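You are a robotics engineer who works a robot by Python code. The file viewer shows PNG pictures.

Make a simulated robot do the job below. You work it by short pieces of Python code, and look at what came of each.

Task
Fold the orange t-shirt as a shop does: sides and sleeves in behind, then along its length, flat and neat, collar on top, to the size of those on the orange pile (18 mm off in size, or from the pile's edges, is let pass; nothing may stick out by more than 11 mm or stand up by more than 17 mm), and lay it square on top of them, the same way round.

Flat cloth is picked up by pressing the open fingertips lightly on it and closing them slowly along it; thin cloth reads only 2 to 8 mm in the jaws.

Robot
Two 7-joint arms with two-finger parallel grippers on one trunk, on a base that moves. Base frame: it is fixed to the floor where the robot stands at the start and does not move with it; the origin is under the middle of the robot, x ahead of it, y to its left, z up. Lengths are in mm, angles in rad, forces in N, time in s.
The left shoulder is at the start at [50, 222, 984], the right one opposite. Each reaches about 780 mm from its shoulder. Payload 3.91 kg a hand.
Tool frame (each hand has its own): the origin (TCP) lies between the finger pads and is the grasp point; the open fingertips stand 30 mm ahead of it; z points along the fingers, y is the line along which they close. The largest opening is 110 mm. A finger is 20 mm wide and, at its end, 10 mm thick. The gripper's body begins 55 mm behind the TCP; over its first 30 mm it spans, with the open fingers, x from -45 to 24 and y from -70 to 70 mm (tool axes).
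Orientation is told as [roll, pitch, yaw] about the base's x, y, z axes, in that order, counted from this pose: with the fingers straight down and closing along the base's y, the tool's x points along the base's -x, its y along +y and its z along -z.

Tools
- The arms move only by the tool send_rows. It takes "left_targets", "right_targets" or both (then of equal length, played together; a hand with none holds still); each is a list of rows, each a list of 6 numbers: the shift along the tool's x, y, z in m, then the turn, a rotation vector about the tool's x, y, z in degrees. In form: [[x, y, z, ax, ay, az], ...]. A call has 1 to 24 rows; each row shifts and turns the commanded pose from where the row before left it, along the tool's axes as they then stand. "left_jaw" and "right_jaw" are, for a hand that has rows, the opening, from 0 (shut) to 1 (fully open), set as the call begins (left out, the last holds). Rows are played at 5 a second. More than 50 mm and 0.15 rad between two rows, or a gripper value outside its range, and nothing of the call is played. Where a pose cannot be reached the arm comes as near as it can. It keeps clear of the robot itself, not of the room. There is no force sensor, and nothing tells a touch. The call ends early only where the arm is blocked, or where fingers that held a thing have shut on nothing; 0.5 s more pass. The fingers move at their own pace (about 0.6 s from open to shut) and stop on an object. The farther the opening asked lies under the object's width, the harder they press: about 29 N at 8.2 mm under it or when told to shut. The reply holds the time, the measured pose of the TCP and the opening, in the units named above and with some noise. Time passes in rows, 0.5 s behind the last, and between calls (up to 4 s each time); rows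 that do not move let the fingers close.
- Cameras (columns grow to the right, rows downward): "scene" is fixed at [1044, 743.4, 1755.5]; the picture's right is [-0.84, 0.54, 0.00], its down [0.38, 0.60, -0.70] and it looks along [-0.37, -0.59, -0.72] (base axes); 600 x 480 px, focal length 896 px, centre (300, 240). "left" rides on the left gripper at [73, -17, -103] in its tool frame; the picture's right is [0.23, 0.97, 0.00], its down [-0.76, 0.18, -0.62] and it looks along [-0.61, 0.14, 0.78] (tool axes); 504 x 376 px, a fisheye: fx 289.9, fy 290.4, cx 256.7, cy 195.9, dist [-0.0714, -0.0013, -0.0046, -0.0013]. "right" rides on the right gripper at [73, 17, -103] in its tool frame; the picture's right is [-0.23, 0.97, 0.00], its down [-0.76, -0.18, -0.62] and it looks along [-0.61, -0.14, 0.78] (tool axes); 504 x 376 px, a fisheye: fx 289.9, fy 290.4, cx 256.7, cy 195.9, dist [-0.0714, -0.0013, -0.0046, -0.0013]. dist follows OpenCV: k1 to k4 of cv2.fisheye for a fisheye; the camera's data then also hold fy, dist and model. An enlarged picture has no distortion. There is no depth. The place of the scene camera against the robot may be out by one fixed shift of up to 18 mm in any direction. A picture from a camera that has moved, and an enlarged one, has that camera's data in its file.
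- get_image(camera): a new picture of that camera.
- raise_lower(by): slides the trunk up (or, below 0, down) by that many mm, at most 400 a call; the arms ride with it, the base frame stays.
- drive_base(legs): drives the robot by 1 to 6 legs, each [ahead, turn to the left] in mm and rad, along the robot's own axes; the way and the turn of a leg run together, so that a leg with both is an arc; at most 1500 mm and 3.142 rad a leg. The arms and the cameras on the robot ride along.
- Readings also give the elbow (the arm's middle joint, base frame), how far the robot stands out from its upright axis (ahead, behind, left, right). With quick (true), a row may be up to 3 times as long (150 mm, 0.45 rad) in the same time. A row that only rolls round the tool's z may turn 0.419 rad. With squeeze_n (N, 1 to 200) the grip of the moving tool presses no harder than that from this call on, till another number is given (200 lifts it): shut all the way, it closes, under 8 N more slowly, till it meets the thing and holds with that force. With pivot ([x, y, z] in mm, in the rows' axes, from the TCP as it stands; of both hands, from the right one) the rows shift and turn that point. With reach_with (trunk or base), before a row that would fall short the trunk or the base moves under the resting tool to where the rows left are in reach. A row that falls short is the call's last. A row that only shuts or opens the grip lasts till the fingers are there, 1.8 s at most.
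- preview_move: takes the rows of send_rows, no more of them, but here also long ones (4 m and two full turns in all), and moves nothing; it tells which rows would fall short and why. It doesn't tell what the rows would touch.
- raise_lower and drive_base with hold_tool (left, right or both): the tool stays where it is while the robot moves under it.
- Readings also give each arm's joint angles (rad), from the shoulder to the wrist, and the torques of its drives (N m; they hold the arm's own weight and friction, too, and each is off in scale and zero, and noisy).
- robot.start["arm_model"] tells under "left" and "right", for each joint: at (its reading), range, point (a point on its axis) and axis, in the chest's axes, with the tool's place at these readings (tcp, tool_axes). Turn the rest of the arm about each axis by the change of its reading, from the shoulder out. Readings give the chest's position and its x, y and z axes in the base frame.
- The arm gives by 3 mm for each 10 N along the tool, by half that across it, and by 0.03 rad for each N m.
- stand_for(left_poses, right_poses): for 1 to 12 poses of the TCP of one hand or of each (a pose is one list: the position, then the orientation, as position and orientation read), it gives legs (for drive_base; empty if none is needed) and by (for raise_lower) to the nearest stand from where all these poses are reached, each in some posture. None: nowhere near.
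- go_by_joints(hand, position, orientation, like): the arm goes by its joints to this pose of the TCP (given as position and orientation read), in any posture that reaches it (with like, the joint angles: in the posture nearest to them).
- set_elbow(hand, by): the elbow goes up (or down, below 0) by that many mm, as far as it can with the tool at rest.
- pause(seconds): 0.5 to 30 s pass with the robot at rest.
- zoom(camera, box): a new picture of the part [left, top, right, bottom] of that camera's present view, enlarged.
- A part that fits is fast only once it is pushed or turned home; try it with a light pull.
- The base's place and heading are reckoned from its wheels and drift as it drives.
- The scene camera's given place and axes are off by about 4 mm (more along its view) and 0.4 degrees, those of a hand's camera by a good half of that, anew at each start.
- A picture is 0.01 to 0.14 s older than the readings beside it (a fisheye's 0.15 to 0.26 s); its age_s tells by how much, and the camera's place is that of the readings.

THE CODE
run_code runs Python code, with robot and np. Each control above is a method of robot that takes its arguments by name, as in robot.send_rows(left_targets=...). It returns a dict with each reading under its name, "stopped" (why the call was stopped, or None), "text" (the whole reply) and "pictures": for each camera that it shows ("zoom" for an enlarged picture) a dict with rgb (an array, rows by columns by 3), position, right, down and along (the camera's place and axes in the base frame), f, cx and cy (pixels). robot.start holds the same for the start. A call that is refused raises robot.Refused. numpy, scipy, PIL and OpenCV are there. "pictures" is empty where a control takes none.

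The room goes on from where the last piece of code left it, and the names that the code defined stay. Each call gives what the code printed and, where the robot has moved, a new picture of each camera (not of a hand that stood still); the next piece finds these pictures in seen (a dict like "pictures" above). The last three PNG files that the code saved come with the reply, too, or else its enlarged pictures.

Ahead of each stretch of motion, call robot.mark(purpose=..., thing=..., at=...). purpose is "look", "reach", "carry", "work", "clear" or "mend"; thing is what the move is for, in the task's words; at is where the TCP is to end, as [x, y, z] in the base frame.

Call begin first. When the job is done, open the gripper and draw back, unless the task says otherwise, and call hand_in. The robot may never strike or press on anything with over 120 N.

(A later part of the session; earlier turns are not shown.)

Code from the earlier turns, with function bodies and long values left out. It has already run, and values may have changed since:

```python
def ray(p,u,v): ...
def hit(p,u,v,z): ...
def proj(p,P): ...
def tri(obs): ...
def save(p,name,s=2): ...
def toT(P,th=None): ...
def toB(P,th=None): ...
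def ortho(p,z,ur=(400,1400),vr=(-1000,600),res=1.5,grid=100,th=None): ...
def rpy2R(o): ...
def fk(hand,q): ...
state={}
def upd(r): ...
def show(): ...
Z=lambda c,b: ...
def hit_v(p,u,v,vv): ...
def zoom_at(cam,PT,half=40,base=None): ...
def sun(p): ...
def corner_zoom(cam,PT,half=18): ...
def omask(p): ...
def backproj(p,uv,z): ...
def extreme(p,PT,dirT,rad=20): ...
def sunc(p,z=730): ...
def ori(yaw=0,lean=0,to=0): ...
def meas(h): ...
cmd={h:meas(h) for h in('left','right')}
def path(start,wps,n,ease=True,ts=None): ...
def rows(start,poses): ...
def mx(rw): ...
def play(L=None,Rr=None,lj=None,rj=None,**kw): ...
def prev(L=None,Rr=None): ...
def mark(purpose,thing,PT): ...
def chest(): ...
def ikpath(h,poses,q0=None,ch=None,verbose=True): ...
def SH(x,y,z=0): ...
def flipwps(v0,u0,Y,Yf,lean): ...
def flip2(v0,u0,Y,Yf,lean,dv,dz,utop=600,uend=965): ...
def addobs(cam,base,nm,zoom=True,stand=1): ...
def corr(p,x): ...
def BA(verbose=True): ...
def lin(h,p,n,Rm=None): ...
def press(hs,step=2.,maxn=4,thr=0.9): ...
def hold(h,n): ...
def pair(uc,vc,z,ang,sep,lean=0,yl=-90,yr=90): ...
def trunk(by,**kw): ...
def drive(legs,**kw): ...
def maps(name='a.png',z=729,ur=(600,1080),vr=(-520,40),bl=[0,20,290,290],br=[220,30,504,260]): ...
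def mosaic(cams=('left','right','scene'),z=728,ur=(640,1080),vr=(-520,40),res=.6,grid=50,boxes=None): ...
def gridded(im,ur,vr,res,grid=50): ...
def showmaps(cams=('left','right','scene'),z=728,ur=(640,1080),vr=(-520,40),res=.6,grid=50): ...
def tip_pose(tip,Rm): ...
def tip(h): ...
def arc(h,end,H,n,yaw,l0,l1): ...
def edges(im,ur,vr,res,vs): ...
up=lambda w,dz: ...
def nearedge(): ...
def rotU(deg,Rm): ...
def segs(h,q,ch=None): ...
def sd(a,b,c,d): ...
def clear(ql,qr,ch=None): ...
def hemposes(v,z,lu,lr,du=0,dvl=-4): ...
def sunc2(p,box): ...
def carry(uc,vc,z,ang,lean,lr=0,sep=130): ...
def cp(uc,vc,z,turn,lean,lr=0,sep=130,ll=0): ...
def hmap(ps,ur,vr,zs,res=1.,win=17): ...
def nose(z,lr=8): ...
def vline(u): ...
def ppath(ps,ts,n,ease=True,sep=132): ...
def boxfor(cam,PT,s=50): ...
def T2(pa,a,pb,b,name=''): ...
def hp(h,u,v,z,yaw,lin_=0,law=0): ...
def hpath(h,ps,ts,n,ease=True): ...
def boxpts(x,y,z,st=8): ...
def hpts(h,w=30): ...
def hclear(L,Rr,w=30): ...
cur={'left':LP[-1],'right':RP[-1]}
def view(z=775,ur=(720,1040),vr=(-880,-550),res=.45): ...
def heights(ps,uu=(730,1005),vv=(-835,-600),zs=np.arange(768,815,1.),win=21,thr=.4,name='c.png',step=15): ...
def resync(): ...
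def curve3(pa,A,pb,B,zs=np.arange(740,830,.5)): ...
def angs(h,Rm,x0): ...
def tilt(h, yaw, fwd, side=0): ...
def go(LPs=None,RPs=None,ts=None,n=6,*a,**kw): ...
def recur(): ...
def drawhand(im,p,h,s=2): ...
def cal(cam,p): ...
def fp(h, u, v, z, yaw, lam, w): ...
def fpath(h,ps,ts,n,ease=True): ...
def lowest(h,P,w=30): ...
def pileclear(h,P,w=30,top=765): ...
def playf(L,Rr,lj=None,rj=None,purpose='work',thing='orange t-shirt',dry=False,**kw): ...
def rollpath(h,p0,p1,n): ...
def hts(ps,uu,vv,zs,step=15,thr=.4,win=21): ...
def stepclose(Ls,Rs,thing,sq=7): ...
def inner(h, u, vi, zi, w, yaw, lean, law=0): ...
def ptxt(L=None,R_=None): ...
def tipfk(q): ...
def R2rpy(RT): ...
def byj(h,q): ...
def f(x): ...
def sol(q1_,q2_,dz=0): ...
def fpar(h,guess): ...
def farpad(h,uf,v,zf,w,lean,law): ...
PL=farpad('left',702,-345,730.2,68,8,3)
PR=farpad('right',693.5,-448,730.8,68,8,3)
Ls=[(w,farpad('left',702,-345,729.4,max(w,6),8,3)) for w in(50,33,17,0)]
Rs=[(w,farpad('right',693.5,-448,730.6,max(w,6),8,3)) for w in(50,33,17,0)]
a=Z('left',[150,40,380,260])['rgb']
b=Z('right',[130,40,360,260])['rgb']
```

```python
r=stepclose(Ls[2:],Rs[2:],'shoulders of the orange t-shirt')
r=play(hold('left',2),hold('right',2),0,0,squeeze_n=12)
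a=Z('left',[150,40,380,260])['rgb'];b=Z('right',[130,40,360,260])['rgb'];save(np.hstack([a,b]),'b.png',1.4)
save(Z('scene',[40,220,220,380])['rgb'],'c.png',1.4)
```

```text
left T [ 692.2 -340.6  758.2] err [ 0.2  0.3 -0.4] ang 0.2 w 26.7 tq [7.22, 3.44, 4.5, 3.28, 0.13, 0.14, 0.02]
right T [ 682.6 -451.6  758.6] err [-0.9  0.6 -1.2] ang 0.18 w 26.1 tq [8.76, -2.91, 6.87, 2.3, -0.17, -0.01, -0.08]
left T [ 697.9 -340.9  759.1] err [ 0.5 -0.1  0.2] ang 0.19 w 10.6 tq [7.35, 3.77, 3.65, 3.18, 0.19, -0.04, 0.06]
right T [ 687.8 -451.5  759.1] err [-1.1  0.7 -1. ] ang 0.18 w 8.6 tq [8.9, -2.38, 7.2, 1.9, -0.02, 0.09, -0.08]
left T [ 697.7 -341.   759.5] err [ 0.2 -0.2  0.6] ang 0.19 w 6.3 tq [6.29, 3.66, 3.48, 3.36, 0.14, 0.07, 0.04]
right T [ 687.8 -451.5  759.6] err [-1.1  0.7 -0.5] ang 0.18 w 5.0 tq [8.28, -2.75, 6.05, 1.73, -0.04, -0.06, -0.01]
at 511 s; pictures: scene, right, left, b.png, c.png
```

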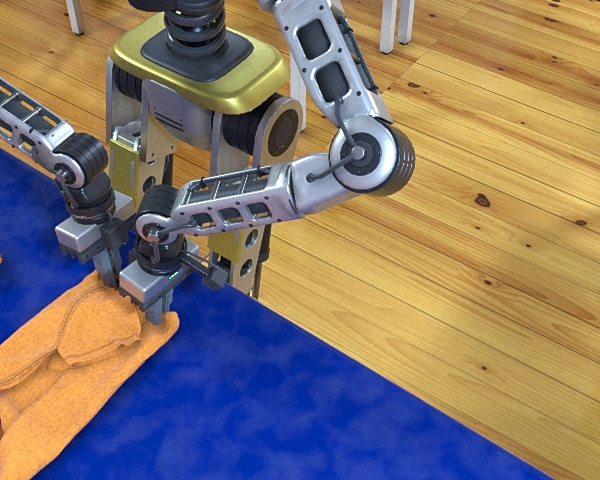

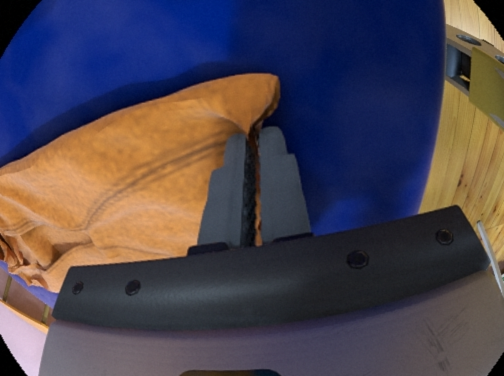

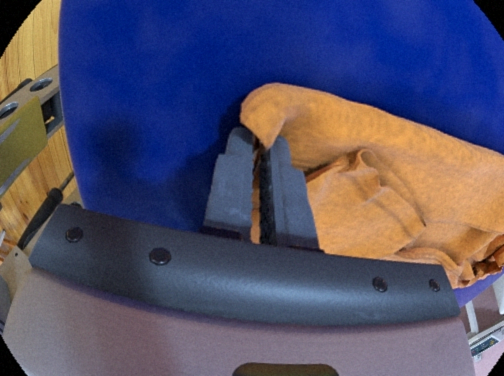

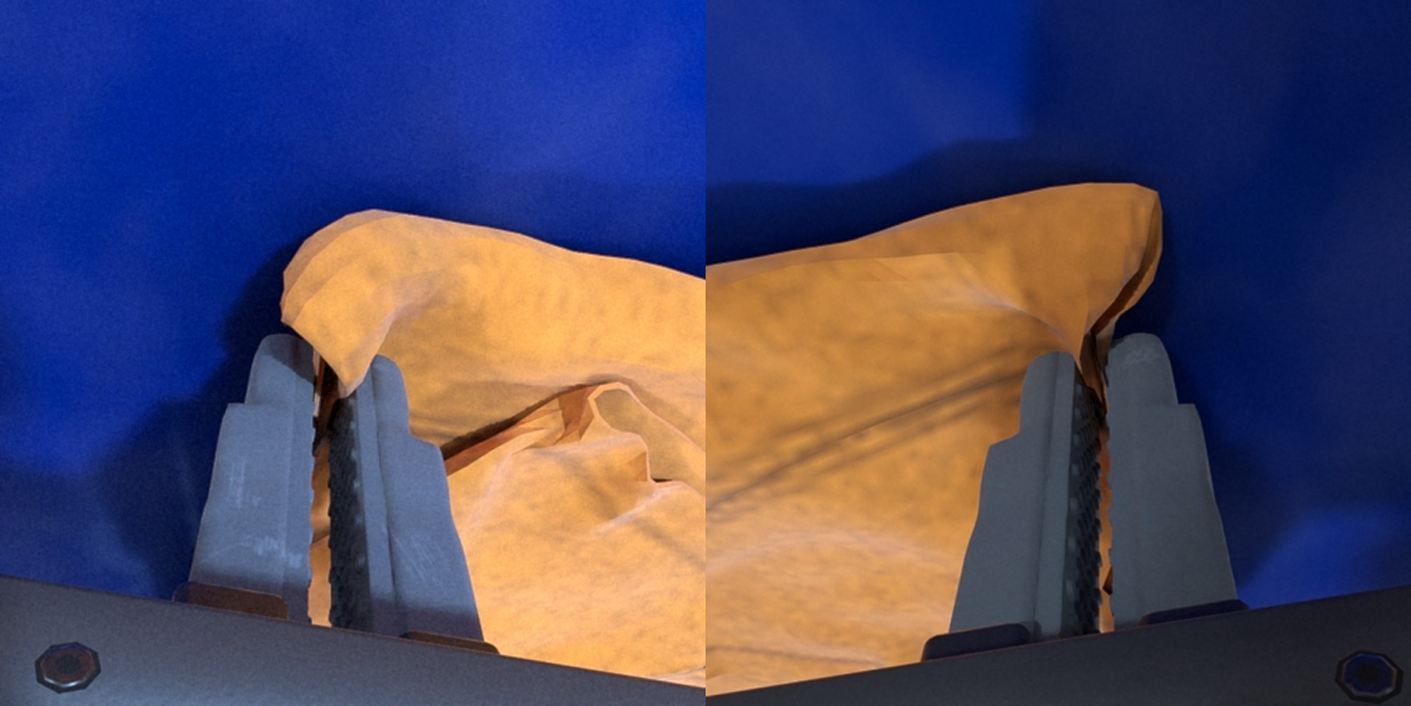

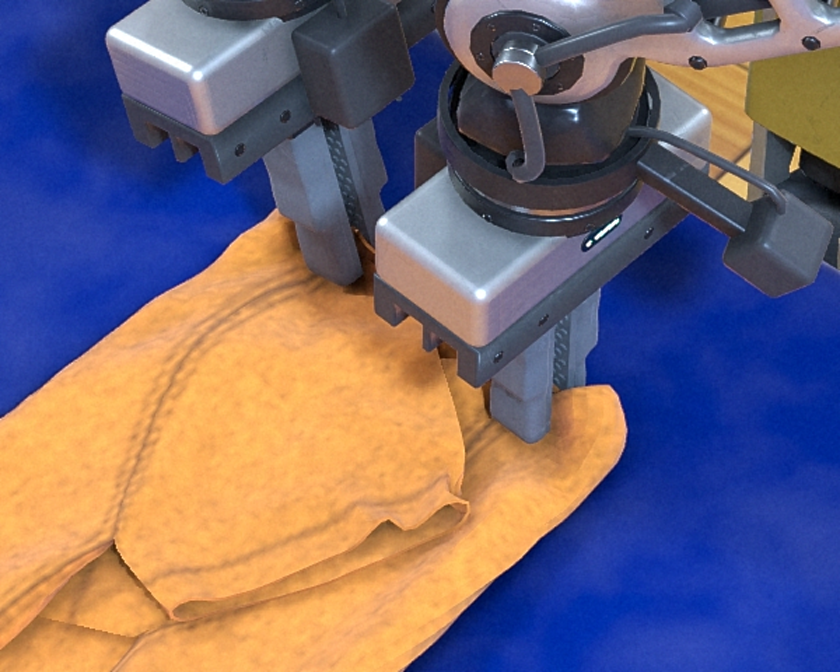

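```python
r=go([[706,-345,790,-90,8,3],[765,-345,930,-90,8,8],[835,-345,1085,-90,8,18],[880,-345,1196,-90,8,25]],
     [[700,-448,793,90,8,3],[763,-448,934,90,8,8],[835,-448,1089,90,8,18],[880,-448,1200,90,8,25]],ts=[0,1.2,2.8,4.5,6],n=20,thing='orange t-shirt')
r=upd(robot.pause(seconds=1))
save(Z('scene',[0,130,300,480])['rgb'],'c.png',1.6)
```

```text
left max step (np.float64(41.1), np.float64(0.044)) right max step (np.float64(41.6), np.float64(0.044)) hand clearance 38
every row is in reach
left T [ 867.1 -341.  1222.9] err [-0.4 -0.2 -0. ] ang 0.19 w 5.9 tq [11.4, 0.6, 5.48, -0.27, -0.31, 0.36, 0.06]
right T [ 866.2 -451.1 1225.9] err [-1.3  1.  -1. ] ang 0.28 w 4.0 tq [11.47, 2.53, 7.7, -1.25, -0.71, 0.31, 0.0]
at 517 s; pictures: scene, right, left, c.png
```

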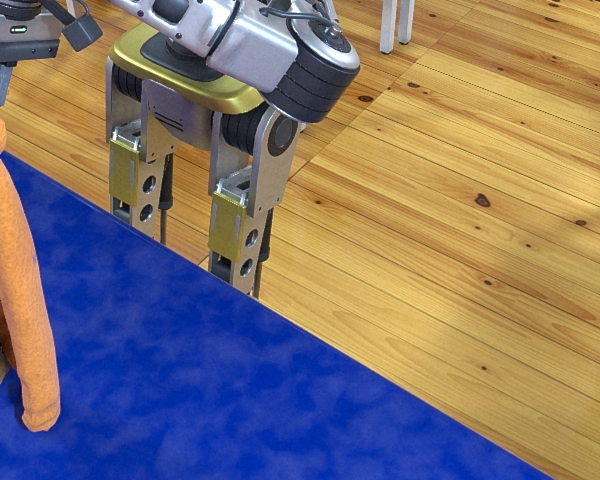

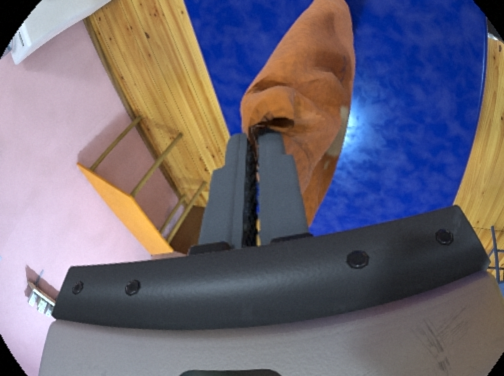

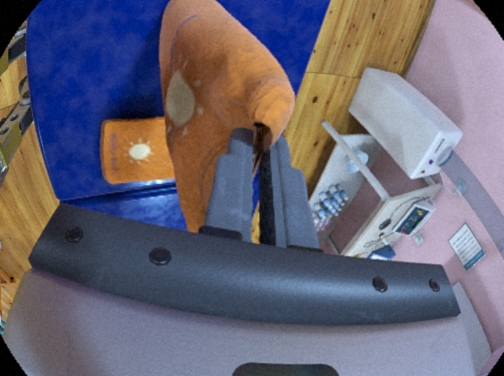

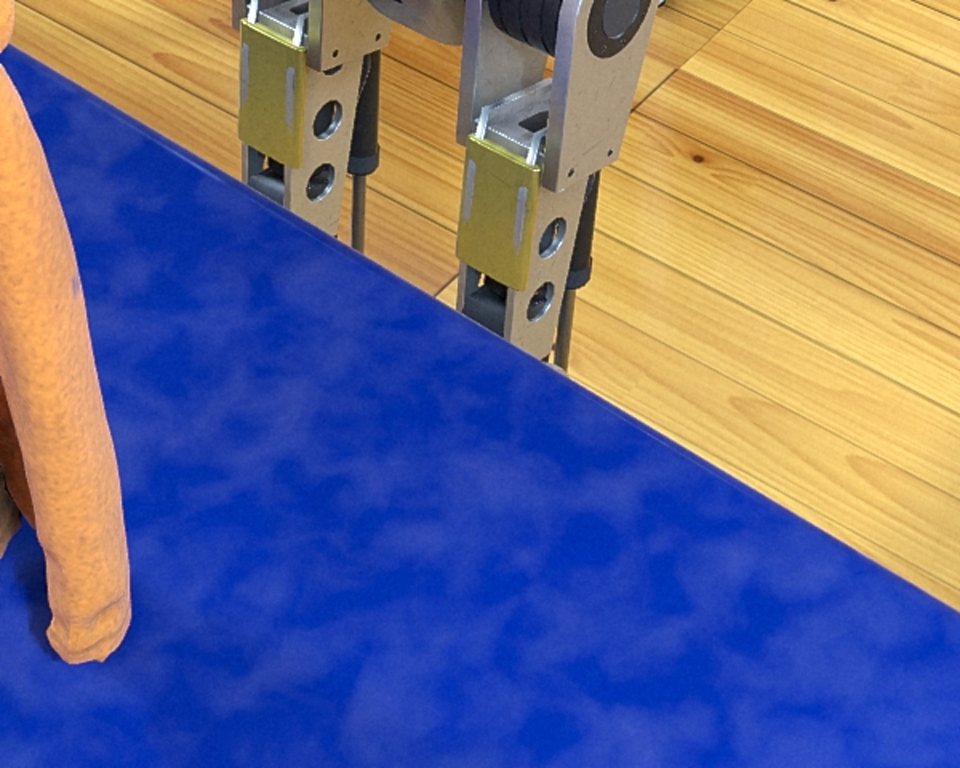

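```python
a=Z('left',[120,0,340,200])['rgb'];b=Z('right',[190,0,410,200])['rgb'];save(np.hstack([a,b]),'b.png',1.5)
p=cal('scene',Z('scene',[0,300,140,460]));save(p['rgb'],'c.png',1.4)
ps=cal('scene',robot.get_image(camera='scene')['pictures']['scene'])
for z in(730,760,790): print(z,[np.round(backproj(ps,px,z)) for px in([40,430],[60,410],[24,425],[0,385])])
```

```text
730 [array([[ 933., -336.,  730.]]), array([[ 896., -339.,  730.]]), array([[ 941., -359.,  730.]]), array([[ 918., -435.,  730.]])]
760 [array([[ 942., -317.,  760.]]), array([[ 906., -319.,  760.]]), array([[ 950., -339.,  760.]]), array([[ 928., -413.,  760.]])]
790 [array([[ 951., -297.,  790.]]), array([[ 916., -300.,  790.]]), array([[ 958., -319.,  790.]]), array([[ 937., -390.,  790.]])]
at 517 s; pictures: b.png, c.png
```

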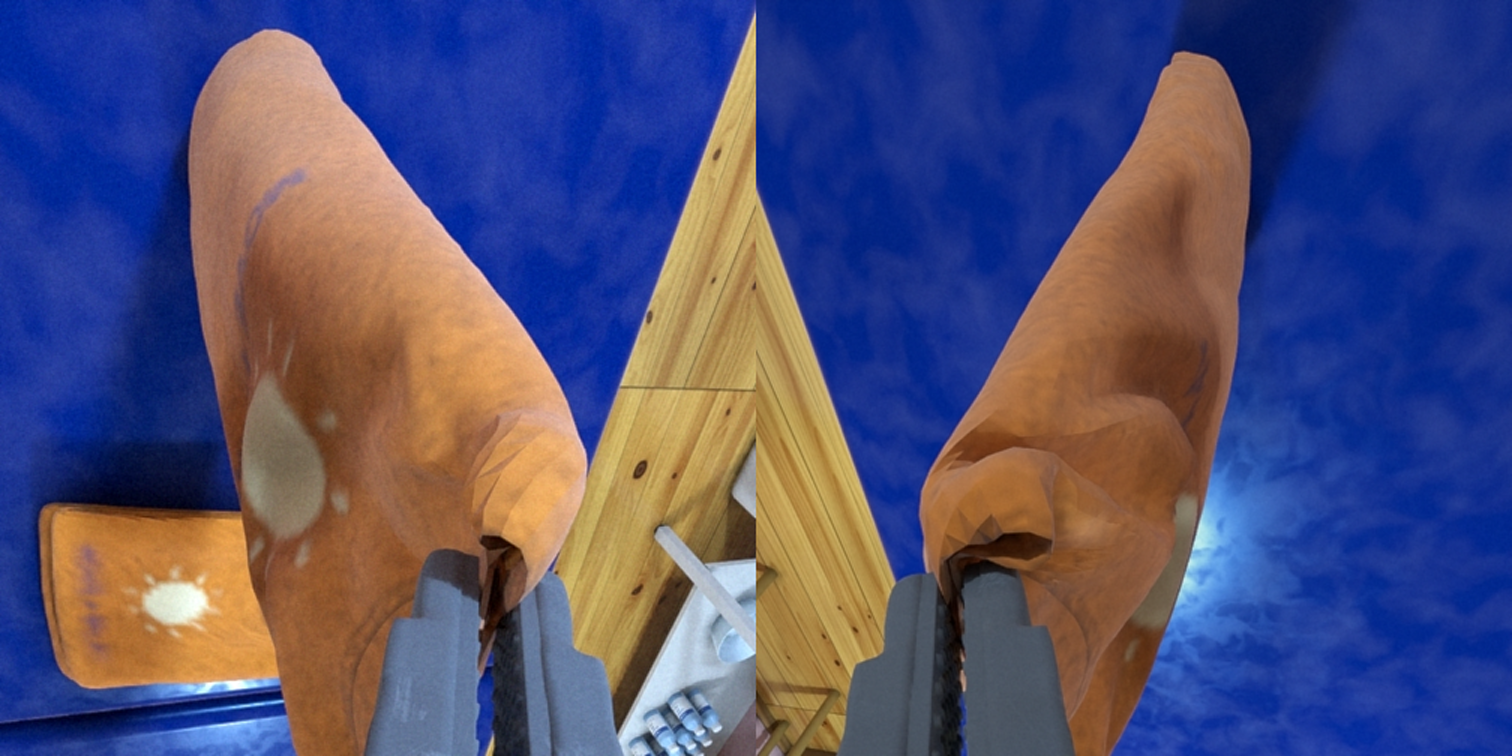

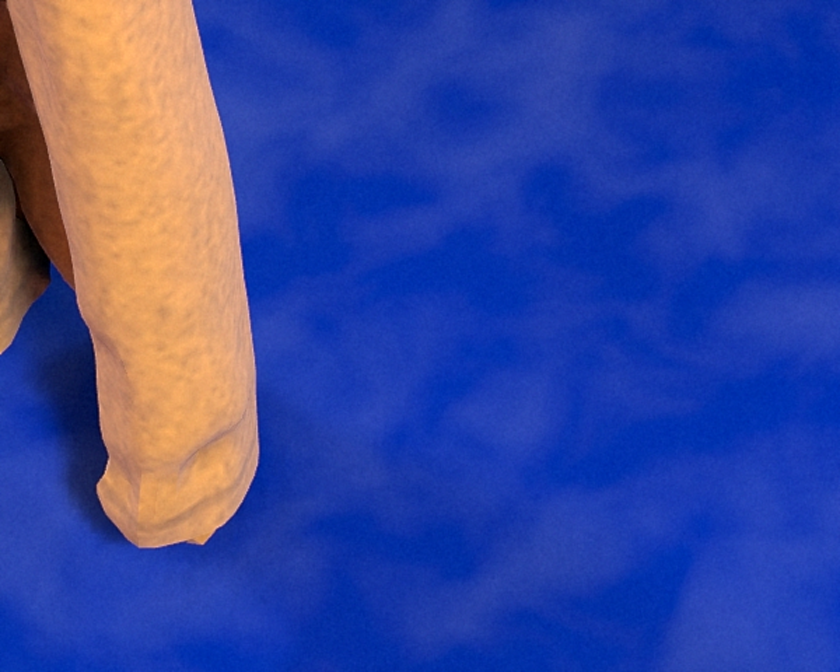

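```python
r=go([[990,-345,1186,-90,8,39],[1085,-345,1172,-90,8,52]],[[990,-448,1190,90,8,39],[1085,-448,1176,90,8,52]],n=14,thing='orange t-shirt')
if r and not r['stopped']:
    r=go([[1085,-345,1172,-90,8,52],[1062,-345,1152,-90,8,50],[965,-345,1082,-90,8,40],[855,-345,1002,-90,8,28],[752,-345,930,-90,8,18]],
     [[1085,-448,1176,90,8,52],[1062,-448,1156,90,8,50],[965,-448,1086,90,8,40],[855,-448,1006,90,8,28],[752,-448,934,90,8,18]],ts=[0,.6,1.5,3.5,5.7,8],n=24,thing='orange t-shirt',ease=False)
a=Z('left',[250,20,504,300])['rgb'];b=Z('right',[0,20,254,300])['rgb'];save(np.hstack([np.rot90(a,1),np.rot90(b,-1)]),'b.png',1.5)
ms=mosaic(('left','right','scene'),731,(760,1160),(-600,-200),.65);save(np.hstack([gridded(m,(760,1160),(-600,-200),.65,50) for m in ms]),'c.png',1)
```

```text
left max step (np.float64(18.9), np.float64(0.045)) right max step (np.float64(18.9), np.float64(0.045)) hand clearance 38
every row is in reach
left T [1061.6 -341.1 1190.2] err [-0.  -0.2 -0.1] ang 0.24 w 5.9 tq [15.38, 0.58, 6.42, 1.71, -0.4, 0.69, 0.05]
right T [1060.9 -451.5 1192.2] err [-0.7  0.7 -2.1] ang 0.18 w 4.0 tq [14.09, 1.02, 5.82, -1.27, -0.96, 0.66, -0.08]
left max step (np.float64(21.0), np.float64(0.033)) right max step (np.float64(21.0), np.float64(0.033)) hand clearance 38
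every row is in reach
left T [ 742.2 -341.2  958.1] err [-0.6 -0.4 -0.2] ang 0.19 w 5.6 tq [7.56, 2.96, 5.12, 2.16, -0.2, 0.24, 0.01]
right T [ 741.6 -451.4  961. ] err [-1.2  0.8 -1.3] ang 0.2 w 4.0 tq [9.56, -0.89, 8.62, 0.11, -0.28, -0.01, -0.07]
at 526 s; pictures: scene, right, left, b.png, c.png
```

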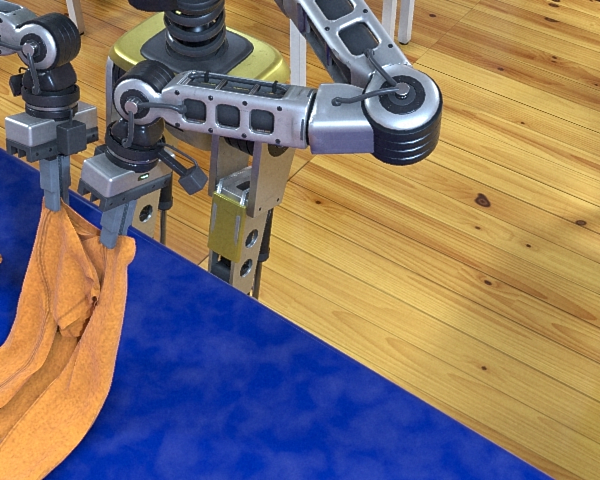

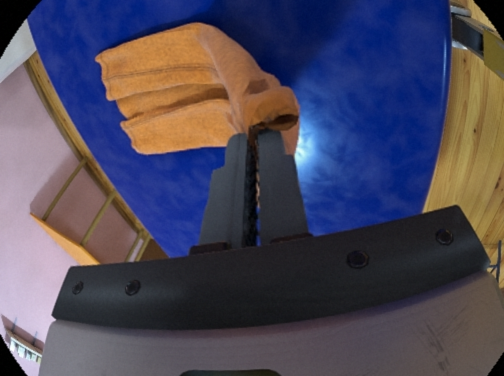

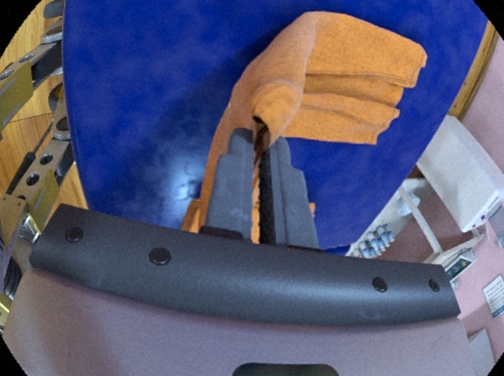

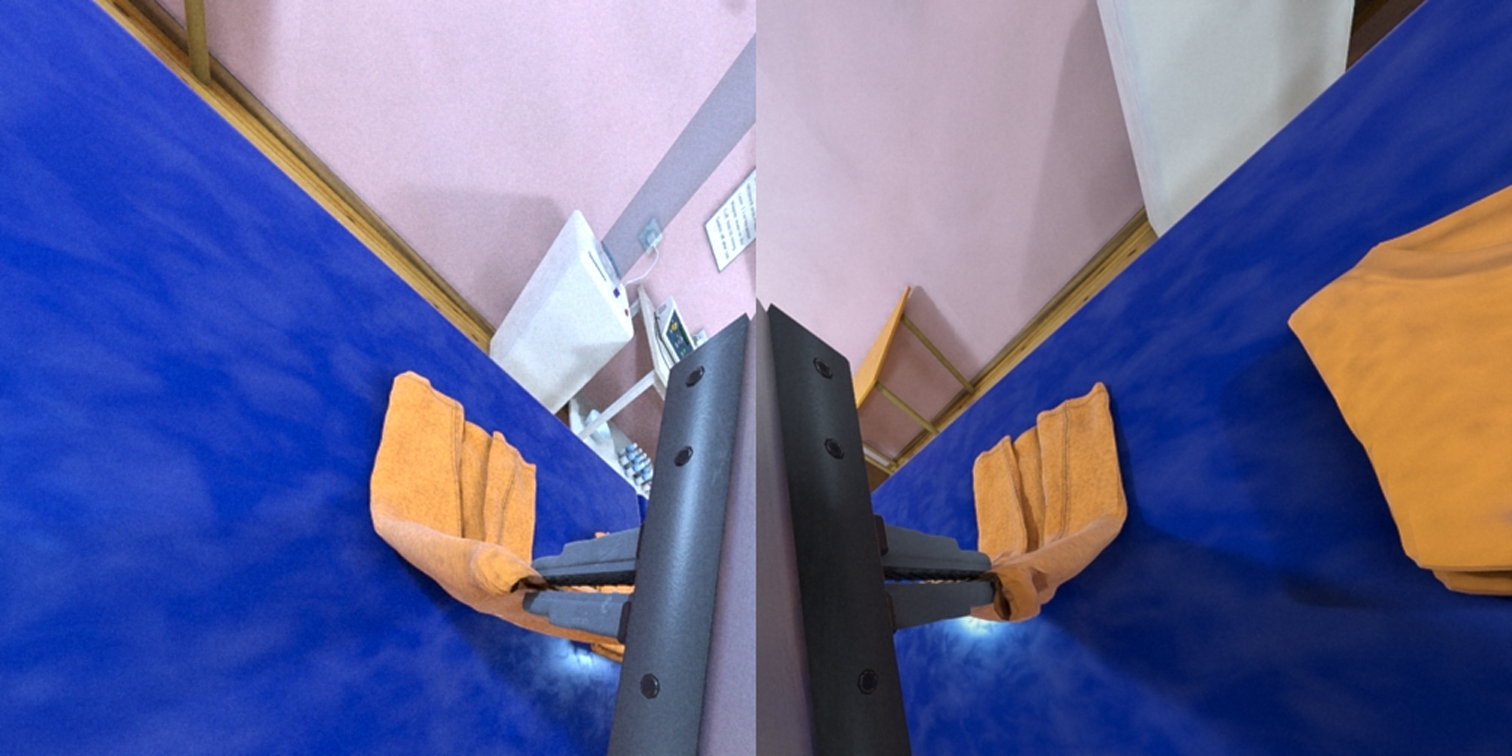

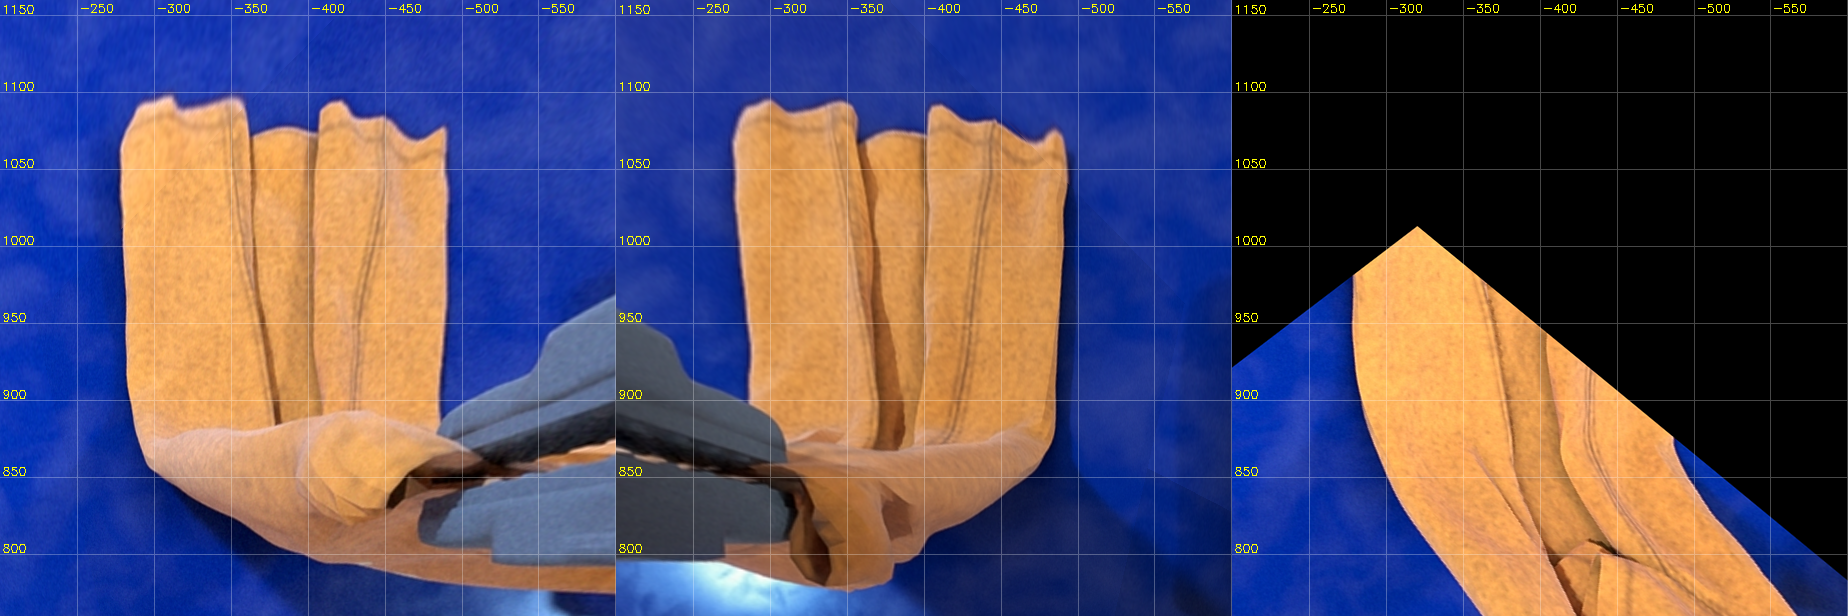

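```python
save(Z('scene',[0,170,190,400])['rgb'],'a.png',1.8)
pl=cal('left',Z('left',[280,0,440,160]));pr=cal('right',Z('right',[80,10,240,170]))
ur=(860,1120);vr=(-520,-250)
save(np.hstack([gridded(ortho(p,729,ur,vr,.35,0),ur,vr,.35,25) for p in(pl,pr)]),'c.png',1)
hm,cs=hts([pl,pr],(880,1100),(-500,-270),np.arange(724,760,.5),step=14,win=19)
```

```text
-280  -294  -308  -322  -336  -350  -364  -378  -392  -406  -420  -434  -448  -462  -476  -490
1090   736   743   745   740   728   744   741   729   735   742   742   737   735   732   728   729
1076   737   736   738   732   733   736   736   741   740   736   742   745   745   736   730   731
1062   734   737   745   743   744   737   736   732   732   736   741   738   736   734   727   728
1048   733     0     0   737   736   737   735   732   732   734   740   750   738   730   729   728
1034   732   735   738     0   734   735   731   727   732   733     0   740   739     0   732   730
1020   733   735   734   731   732   735   729   727   732   732   739   740   740   742   733   731
1006   731   734   733   730   731   735   728   727   733   732   739   739   740   743   732   730
992   730   733   731   730   729   734   727   726   734   734   738   738   739     0   733   731
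978   729   732   730   729   729   736   728   727   735   735   737   736   737   735   734   732
964   728   730   730   729   729   731   731   727   736   736   735   735   736   734   734   733
950   726   728   729   729   730   731   733   726   735   735   735   734   735   734   734   733
936   725   726   729   729   729     0   735   725   734   734     0   734   734   733   733   733
922   726   727   731   730   729     0   737   725   726   735   736   735   733   733   731   732
908   728   728   732   730   729   731   737   737   726   740   737   736   733   733   730   731
894   729     0     0   732   731   731   738   738   726   745   739   738   734   734   730   731
at 526 s; pictures: a.png, c.png
```

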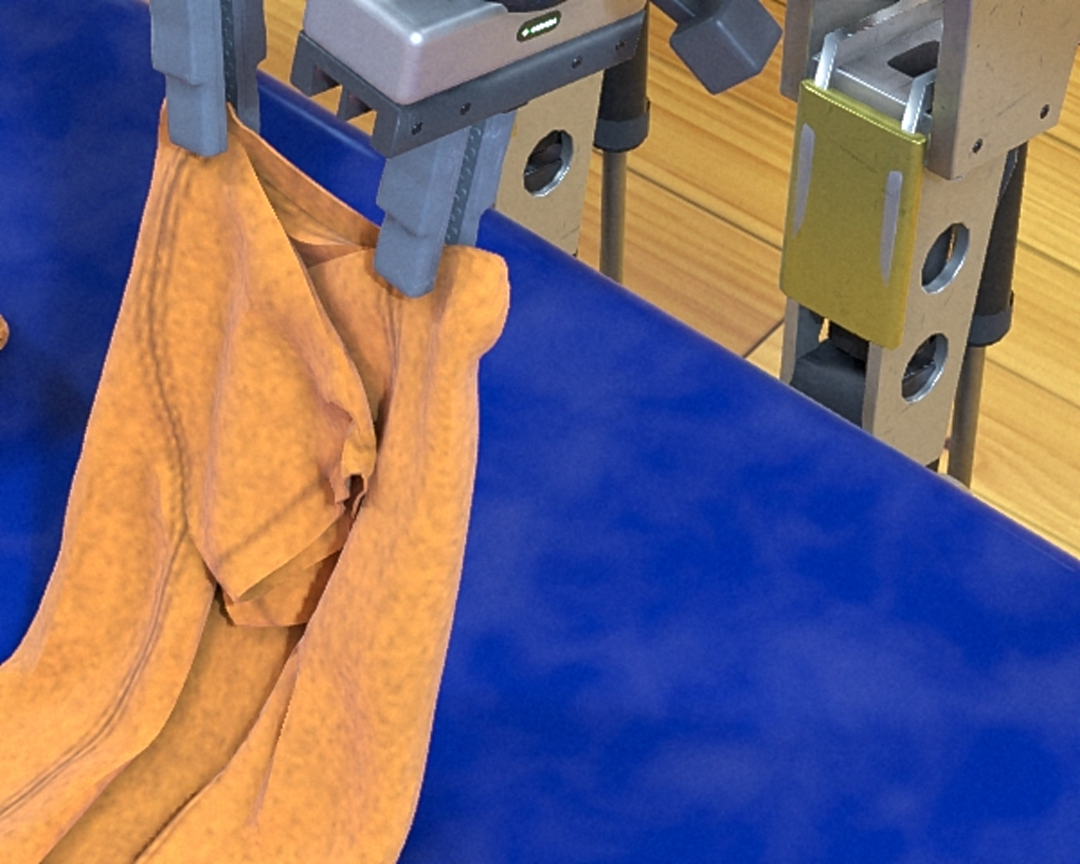

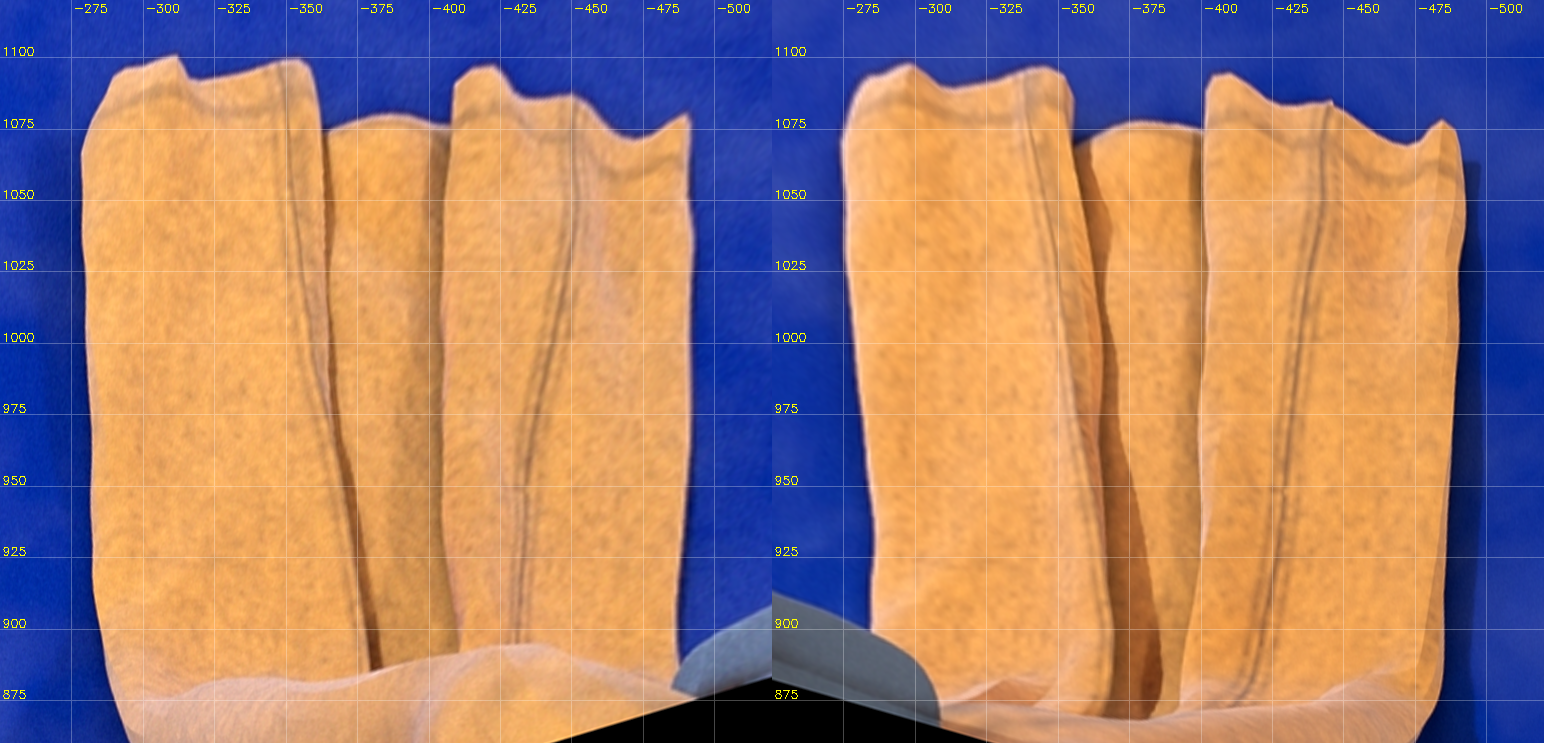

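```python
r=go([[703,-341,838,-90,8,11],[672,-338,770,-90,8,5],[662,-337,731.5,-90,8,3]],[[698,-444,840,90,8,11],[666,-441,771,90,8,5],[656,-440,732.5,90,8,3]],ts=[0,1.5,2.7,3.6],n=13,thing='orange t-shirt')
ms=mosaic(('left','right','scene'),731,(600,1120),(-560,-220),.6);save(np.hstack([gridded(m,(600,1120),(-560,-220),.6,50) for m in ms]),'c.png',1)
```

```text
left max step (np.float64(24.1), np.float64(0.036)) right max step (np.float64(24.6), np.float64(0.036)) hand clearance 38
every row is in reach
left T [ 660.8 -332.8  762.5] err [ 0.4 -0.   1.3] ang 0.36 w 5.6 tq [4.7, 3.95, 3.29, 3.13, 0.08, 0.01, 0.09]
right T [ 653.9 -444.   762.3] err [-0.5  0.2  0.1] ang 0.1 w 4.0 tq [7.07, -4.41, 5.55, 1.41, -0.05, 0.04, 0.0]
at 529 s; pictures: scene, right, left, c.png
```

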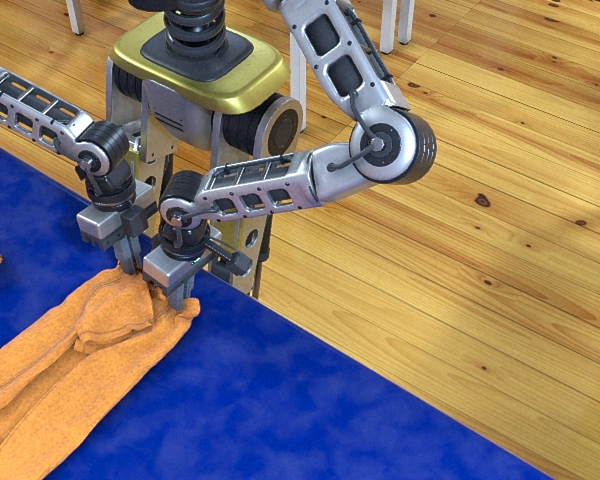

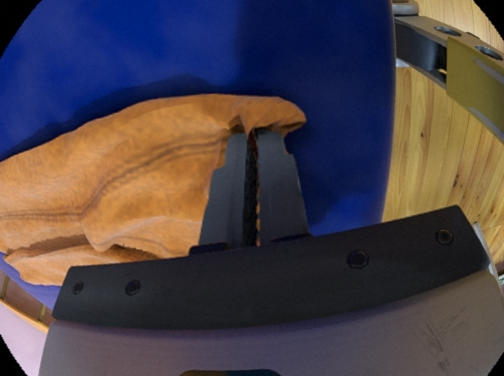

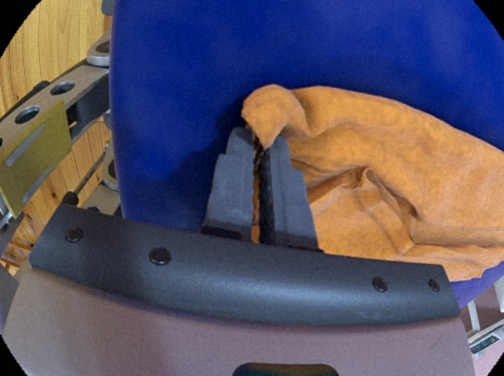

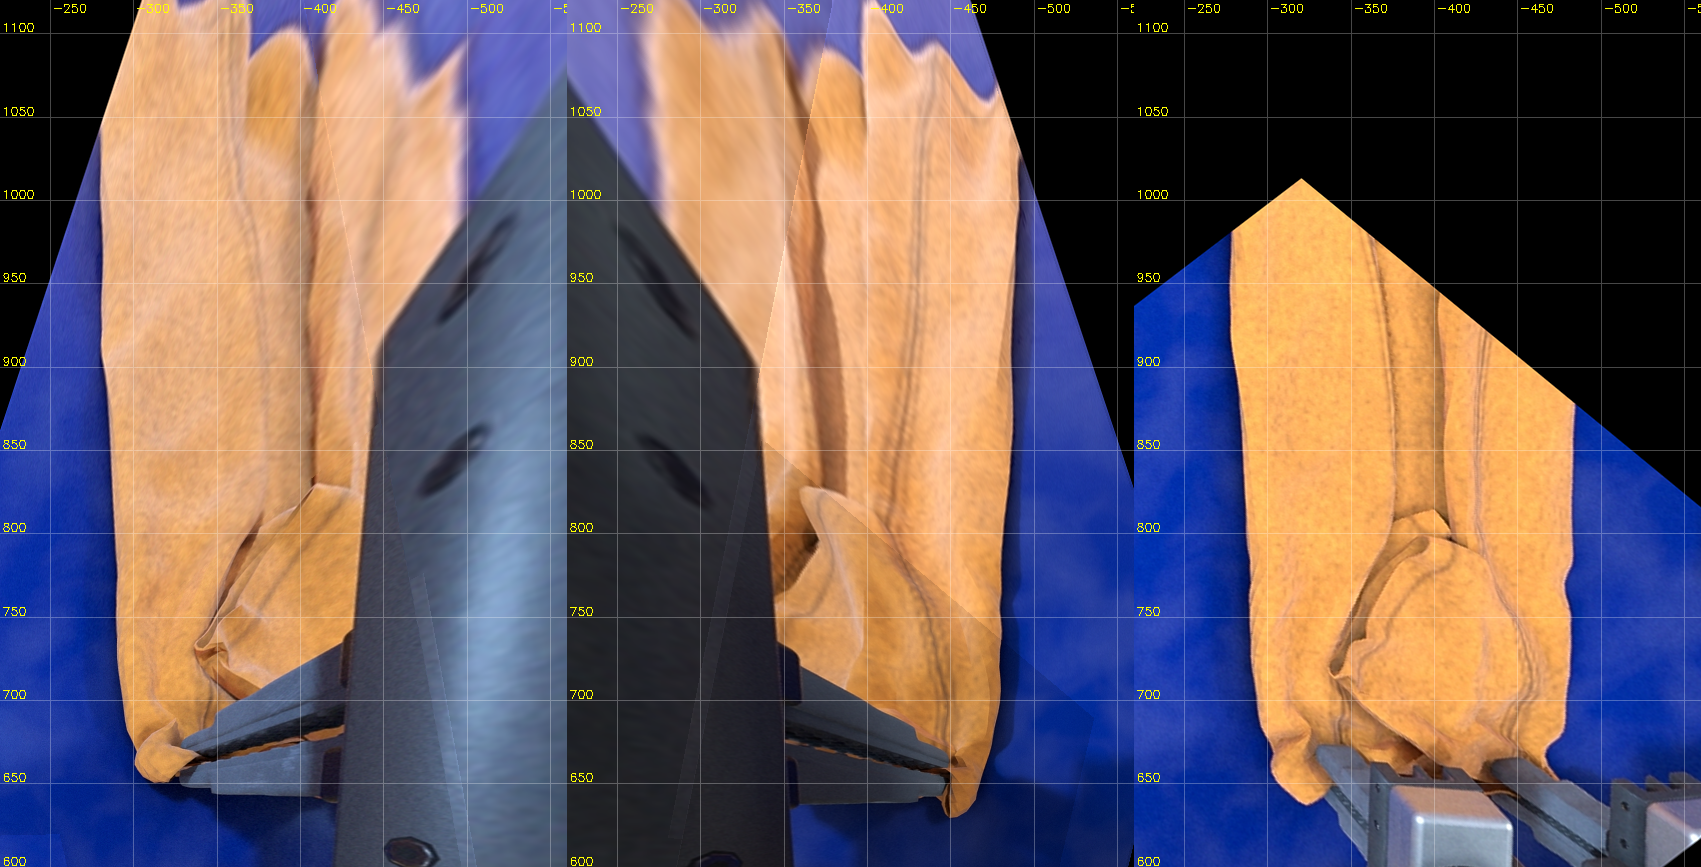

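```python
r=go([[659,-337,733,-90,8,3],[657,-336,736,-90,8,3],[657,-335,790,-90,8,3]],[[656,-440,734,90,8,3],[656,-440,735.5,90,8,3],[656,-440,736,90,8,3]],ts=[0,1,2,4],n=7,lj=26,purpose='clear',thing='left shoulder of the orange t-shirt',ease=False)
r=go([[700,-325,850,-80,7,3],[860,-335,900,-40,3,3],[1010,-358,905,0,0,6]],ts=[0,1,2.5,4],n=15,lj=32,thing='left hem flap of the orange t-shirt')
trunk(-130,hold_tool='right');cmd['left']=(cmd['left'][0]+[0,0,-130],cmd['left'][1]);recur();print(cur,meas('left')[0]-cmd['left'][0],chest()[0])
ms=mosaic(('left','scene'),731,(600,1120),(-560,-220),.6);save(np.hstack([gridded(m,(600,1120),(-560,-220),.6,50) for m in ms]),'c.png',1)
```

```text
left max step (np.float64(22.7), np.float64(0.0)) right max step (np.float64(1.0), np.float64(0.0)) hand clearance 38
every row is in reach
left T [ 655.4 -330.8  819.8] err [-0.  -0.   0.1] ang 0.36 w 25.7 tq [5.4, 3.22, 4.11, 3.26, 0.14, 0.03, -0.07]
right T [ 653.8 -443.9  764. ] err [-0.7  0.3 -1.7] ang 0.13 w 3.6 tq [8.49, -3.41, 7.19, 2.19, 0.01, 0.01, 0.02]
left max step (np.float64(33.9), np.float64(0.143)) hand clearance 37
every row is in reach
left T [1006.6 -357.8  935.6] err [-0.3  0.2  0.8] ang 0.1 w 31.7 tq [16.33, 0.35, 4.42, 2.91, -0.1, 0.12, 0.14]
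left [1006.6 -358.   805.8] [  -0.3    0.  -129. ] 31.7
right [ 653.6 -444.   765.7] [-0.8  0.2  0. ] 3.6
{'left': [1010.0, -358.0, 775.0000000000001, 0.0, 0.0, 6.0], 'right': [656.0, -440.0, 736.0, 90.0, 8.0, 3.0]} [-0.25213905  0.01128892  0.96434314] [ 397.31239644 -546.41969184 1084.1       ]
at 538 s; pictures: scene, right, left, c.png
```

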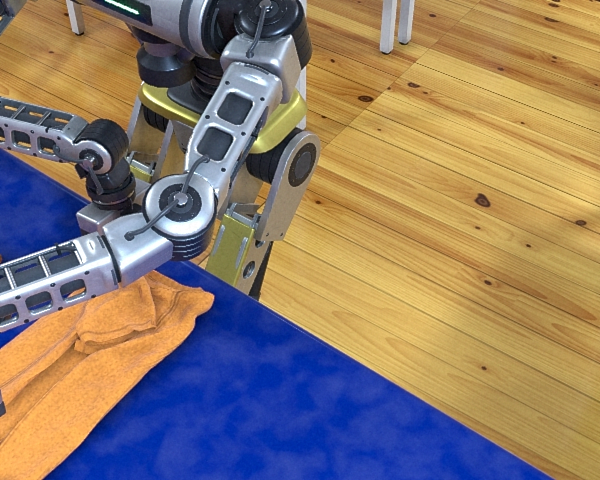

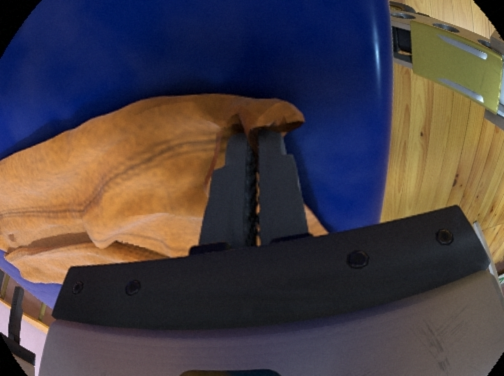

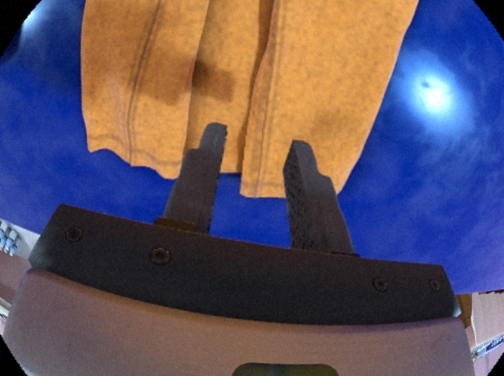

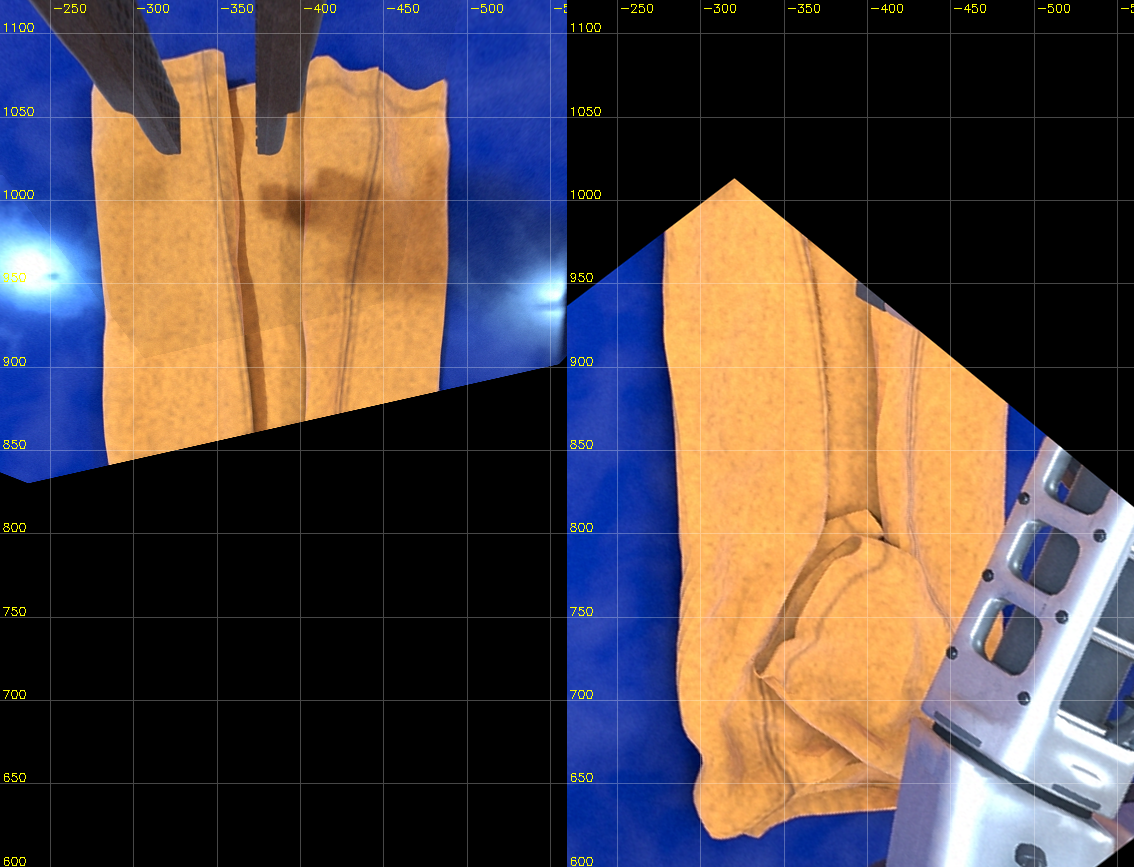

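```python
r=go([[1012,-359,729.8,0,0,6]],n=5,lj=32,thing='left hem flap of the orange t-shirt')
a=Z('left',[160,50,360,230])['rgb'];save(a[::-1,::-1],'b.png',1.8)
```

```text
left max step (np.float64(12.0), np.float64(0.0)) hand clearance 183
every row is in reach
left T [1009.  -358.1  759.9] err [0.1 0.9 0.3] ang 0.1 w 31.7 tq [16.0, 0.22, 3.84, 2.52, -0.03, 0.1, 0.0]
at 539 s; pictures: scene, left, b.png
```

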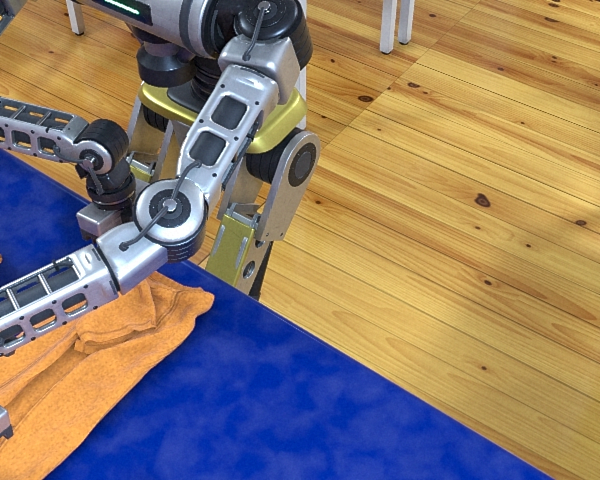

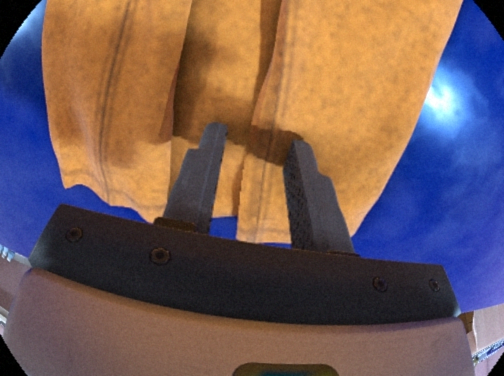

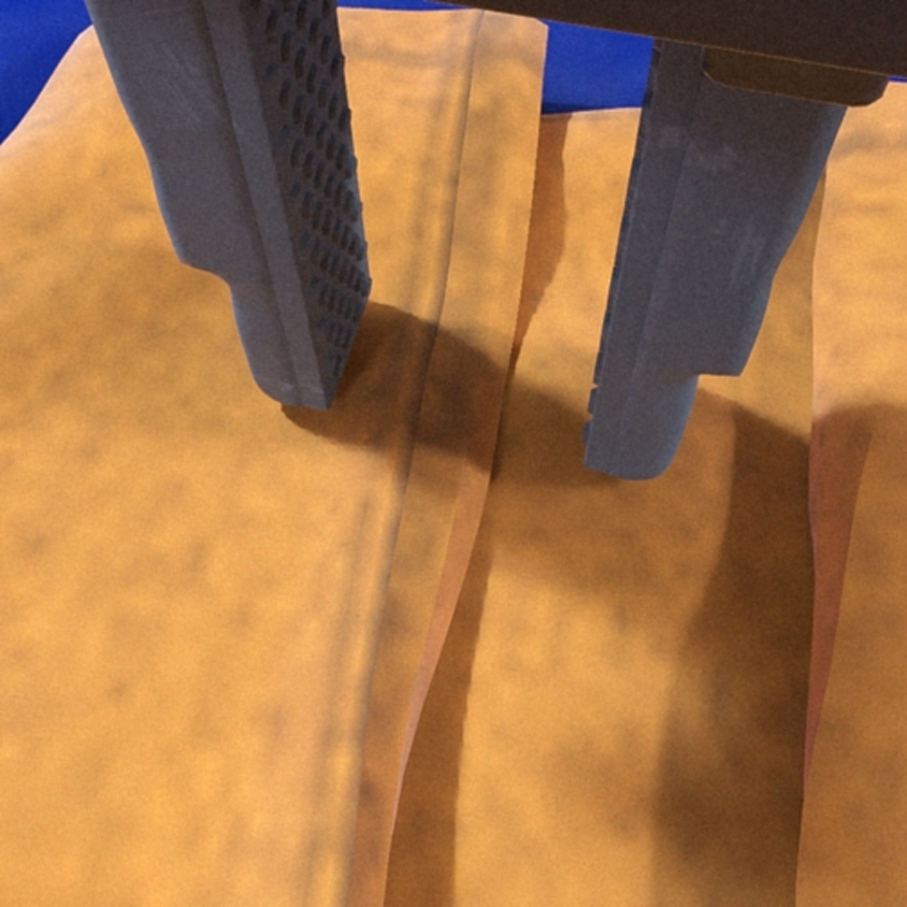

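```python
mark('mend','left hem flap of the orange t-shirt',cmd['left'][0])
r=go([[1012,-359,729.2,0,0,6]],n=4,lj=0,squeeze_n=5,thing='left hem flap of the orange t-shirt')
r=go([[1012,-361,738,0,0,6]],n=2,thing='left hem flap of the orange t-shirt')
a=Z('left',[130,30,400,250])['rgb'];save(a[::-1,::-1],'b.png',1.8)
ms=mosaic(('left',),730,(850,1120),(-520,-250),.4);save(gridded(ms[0],(850,1120),(-520,-250),.4,25),'c.png',1)
```

```text
left max step (np.float64(0.2), np.float64(0.0)) hand clearance 182
every row is in reach
left T [1008.9 -358.2  759.7] err [0.  0.8 0.7] ang 0.15 w 2.3 tq [16.06, -0.06, 3.52, 2.28, 0.01, 0.07, 0.07]
left max step (np.float64(4.5), np.float64(0.0)) hand clearance 183
every row is in reach
left T [1008.9 -360.7  768.3] err [0.1 0.3 0.5] ang 0.15 w 2.3 tq [16.55, 0.29, 3.94, 2.96, 0.04, 0.04, 0.09]
at 543 s; pictures: scene, left, b.png, c.png
```

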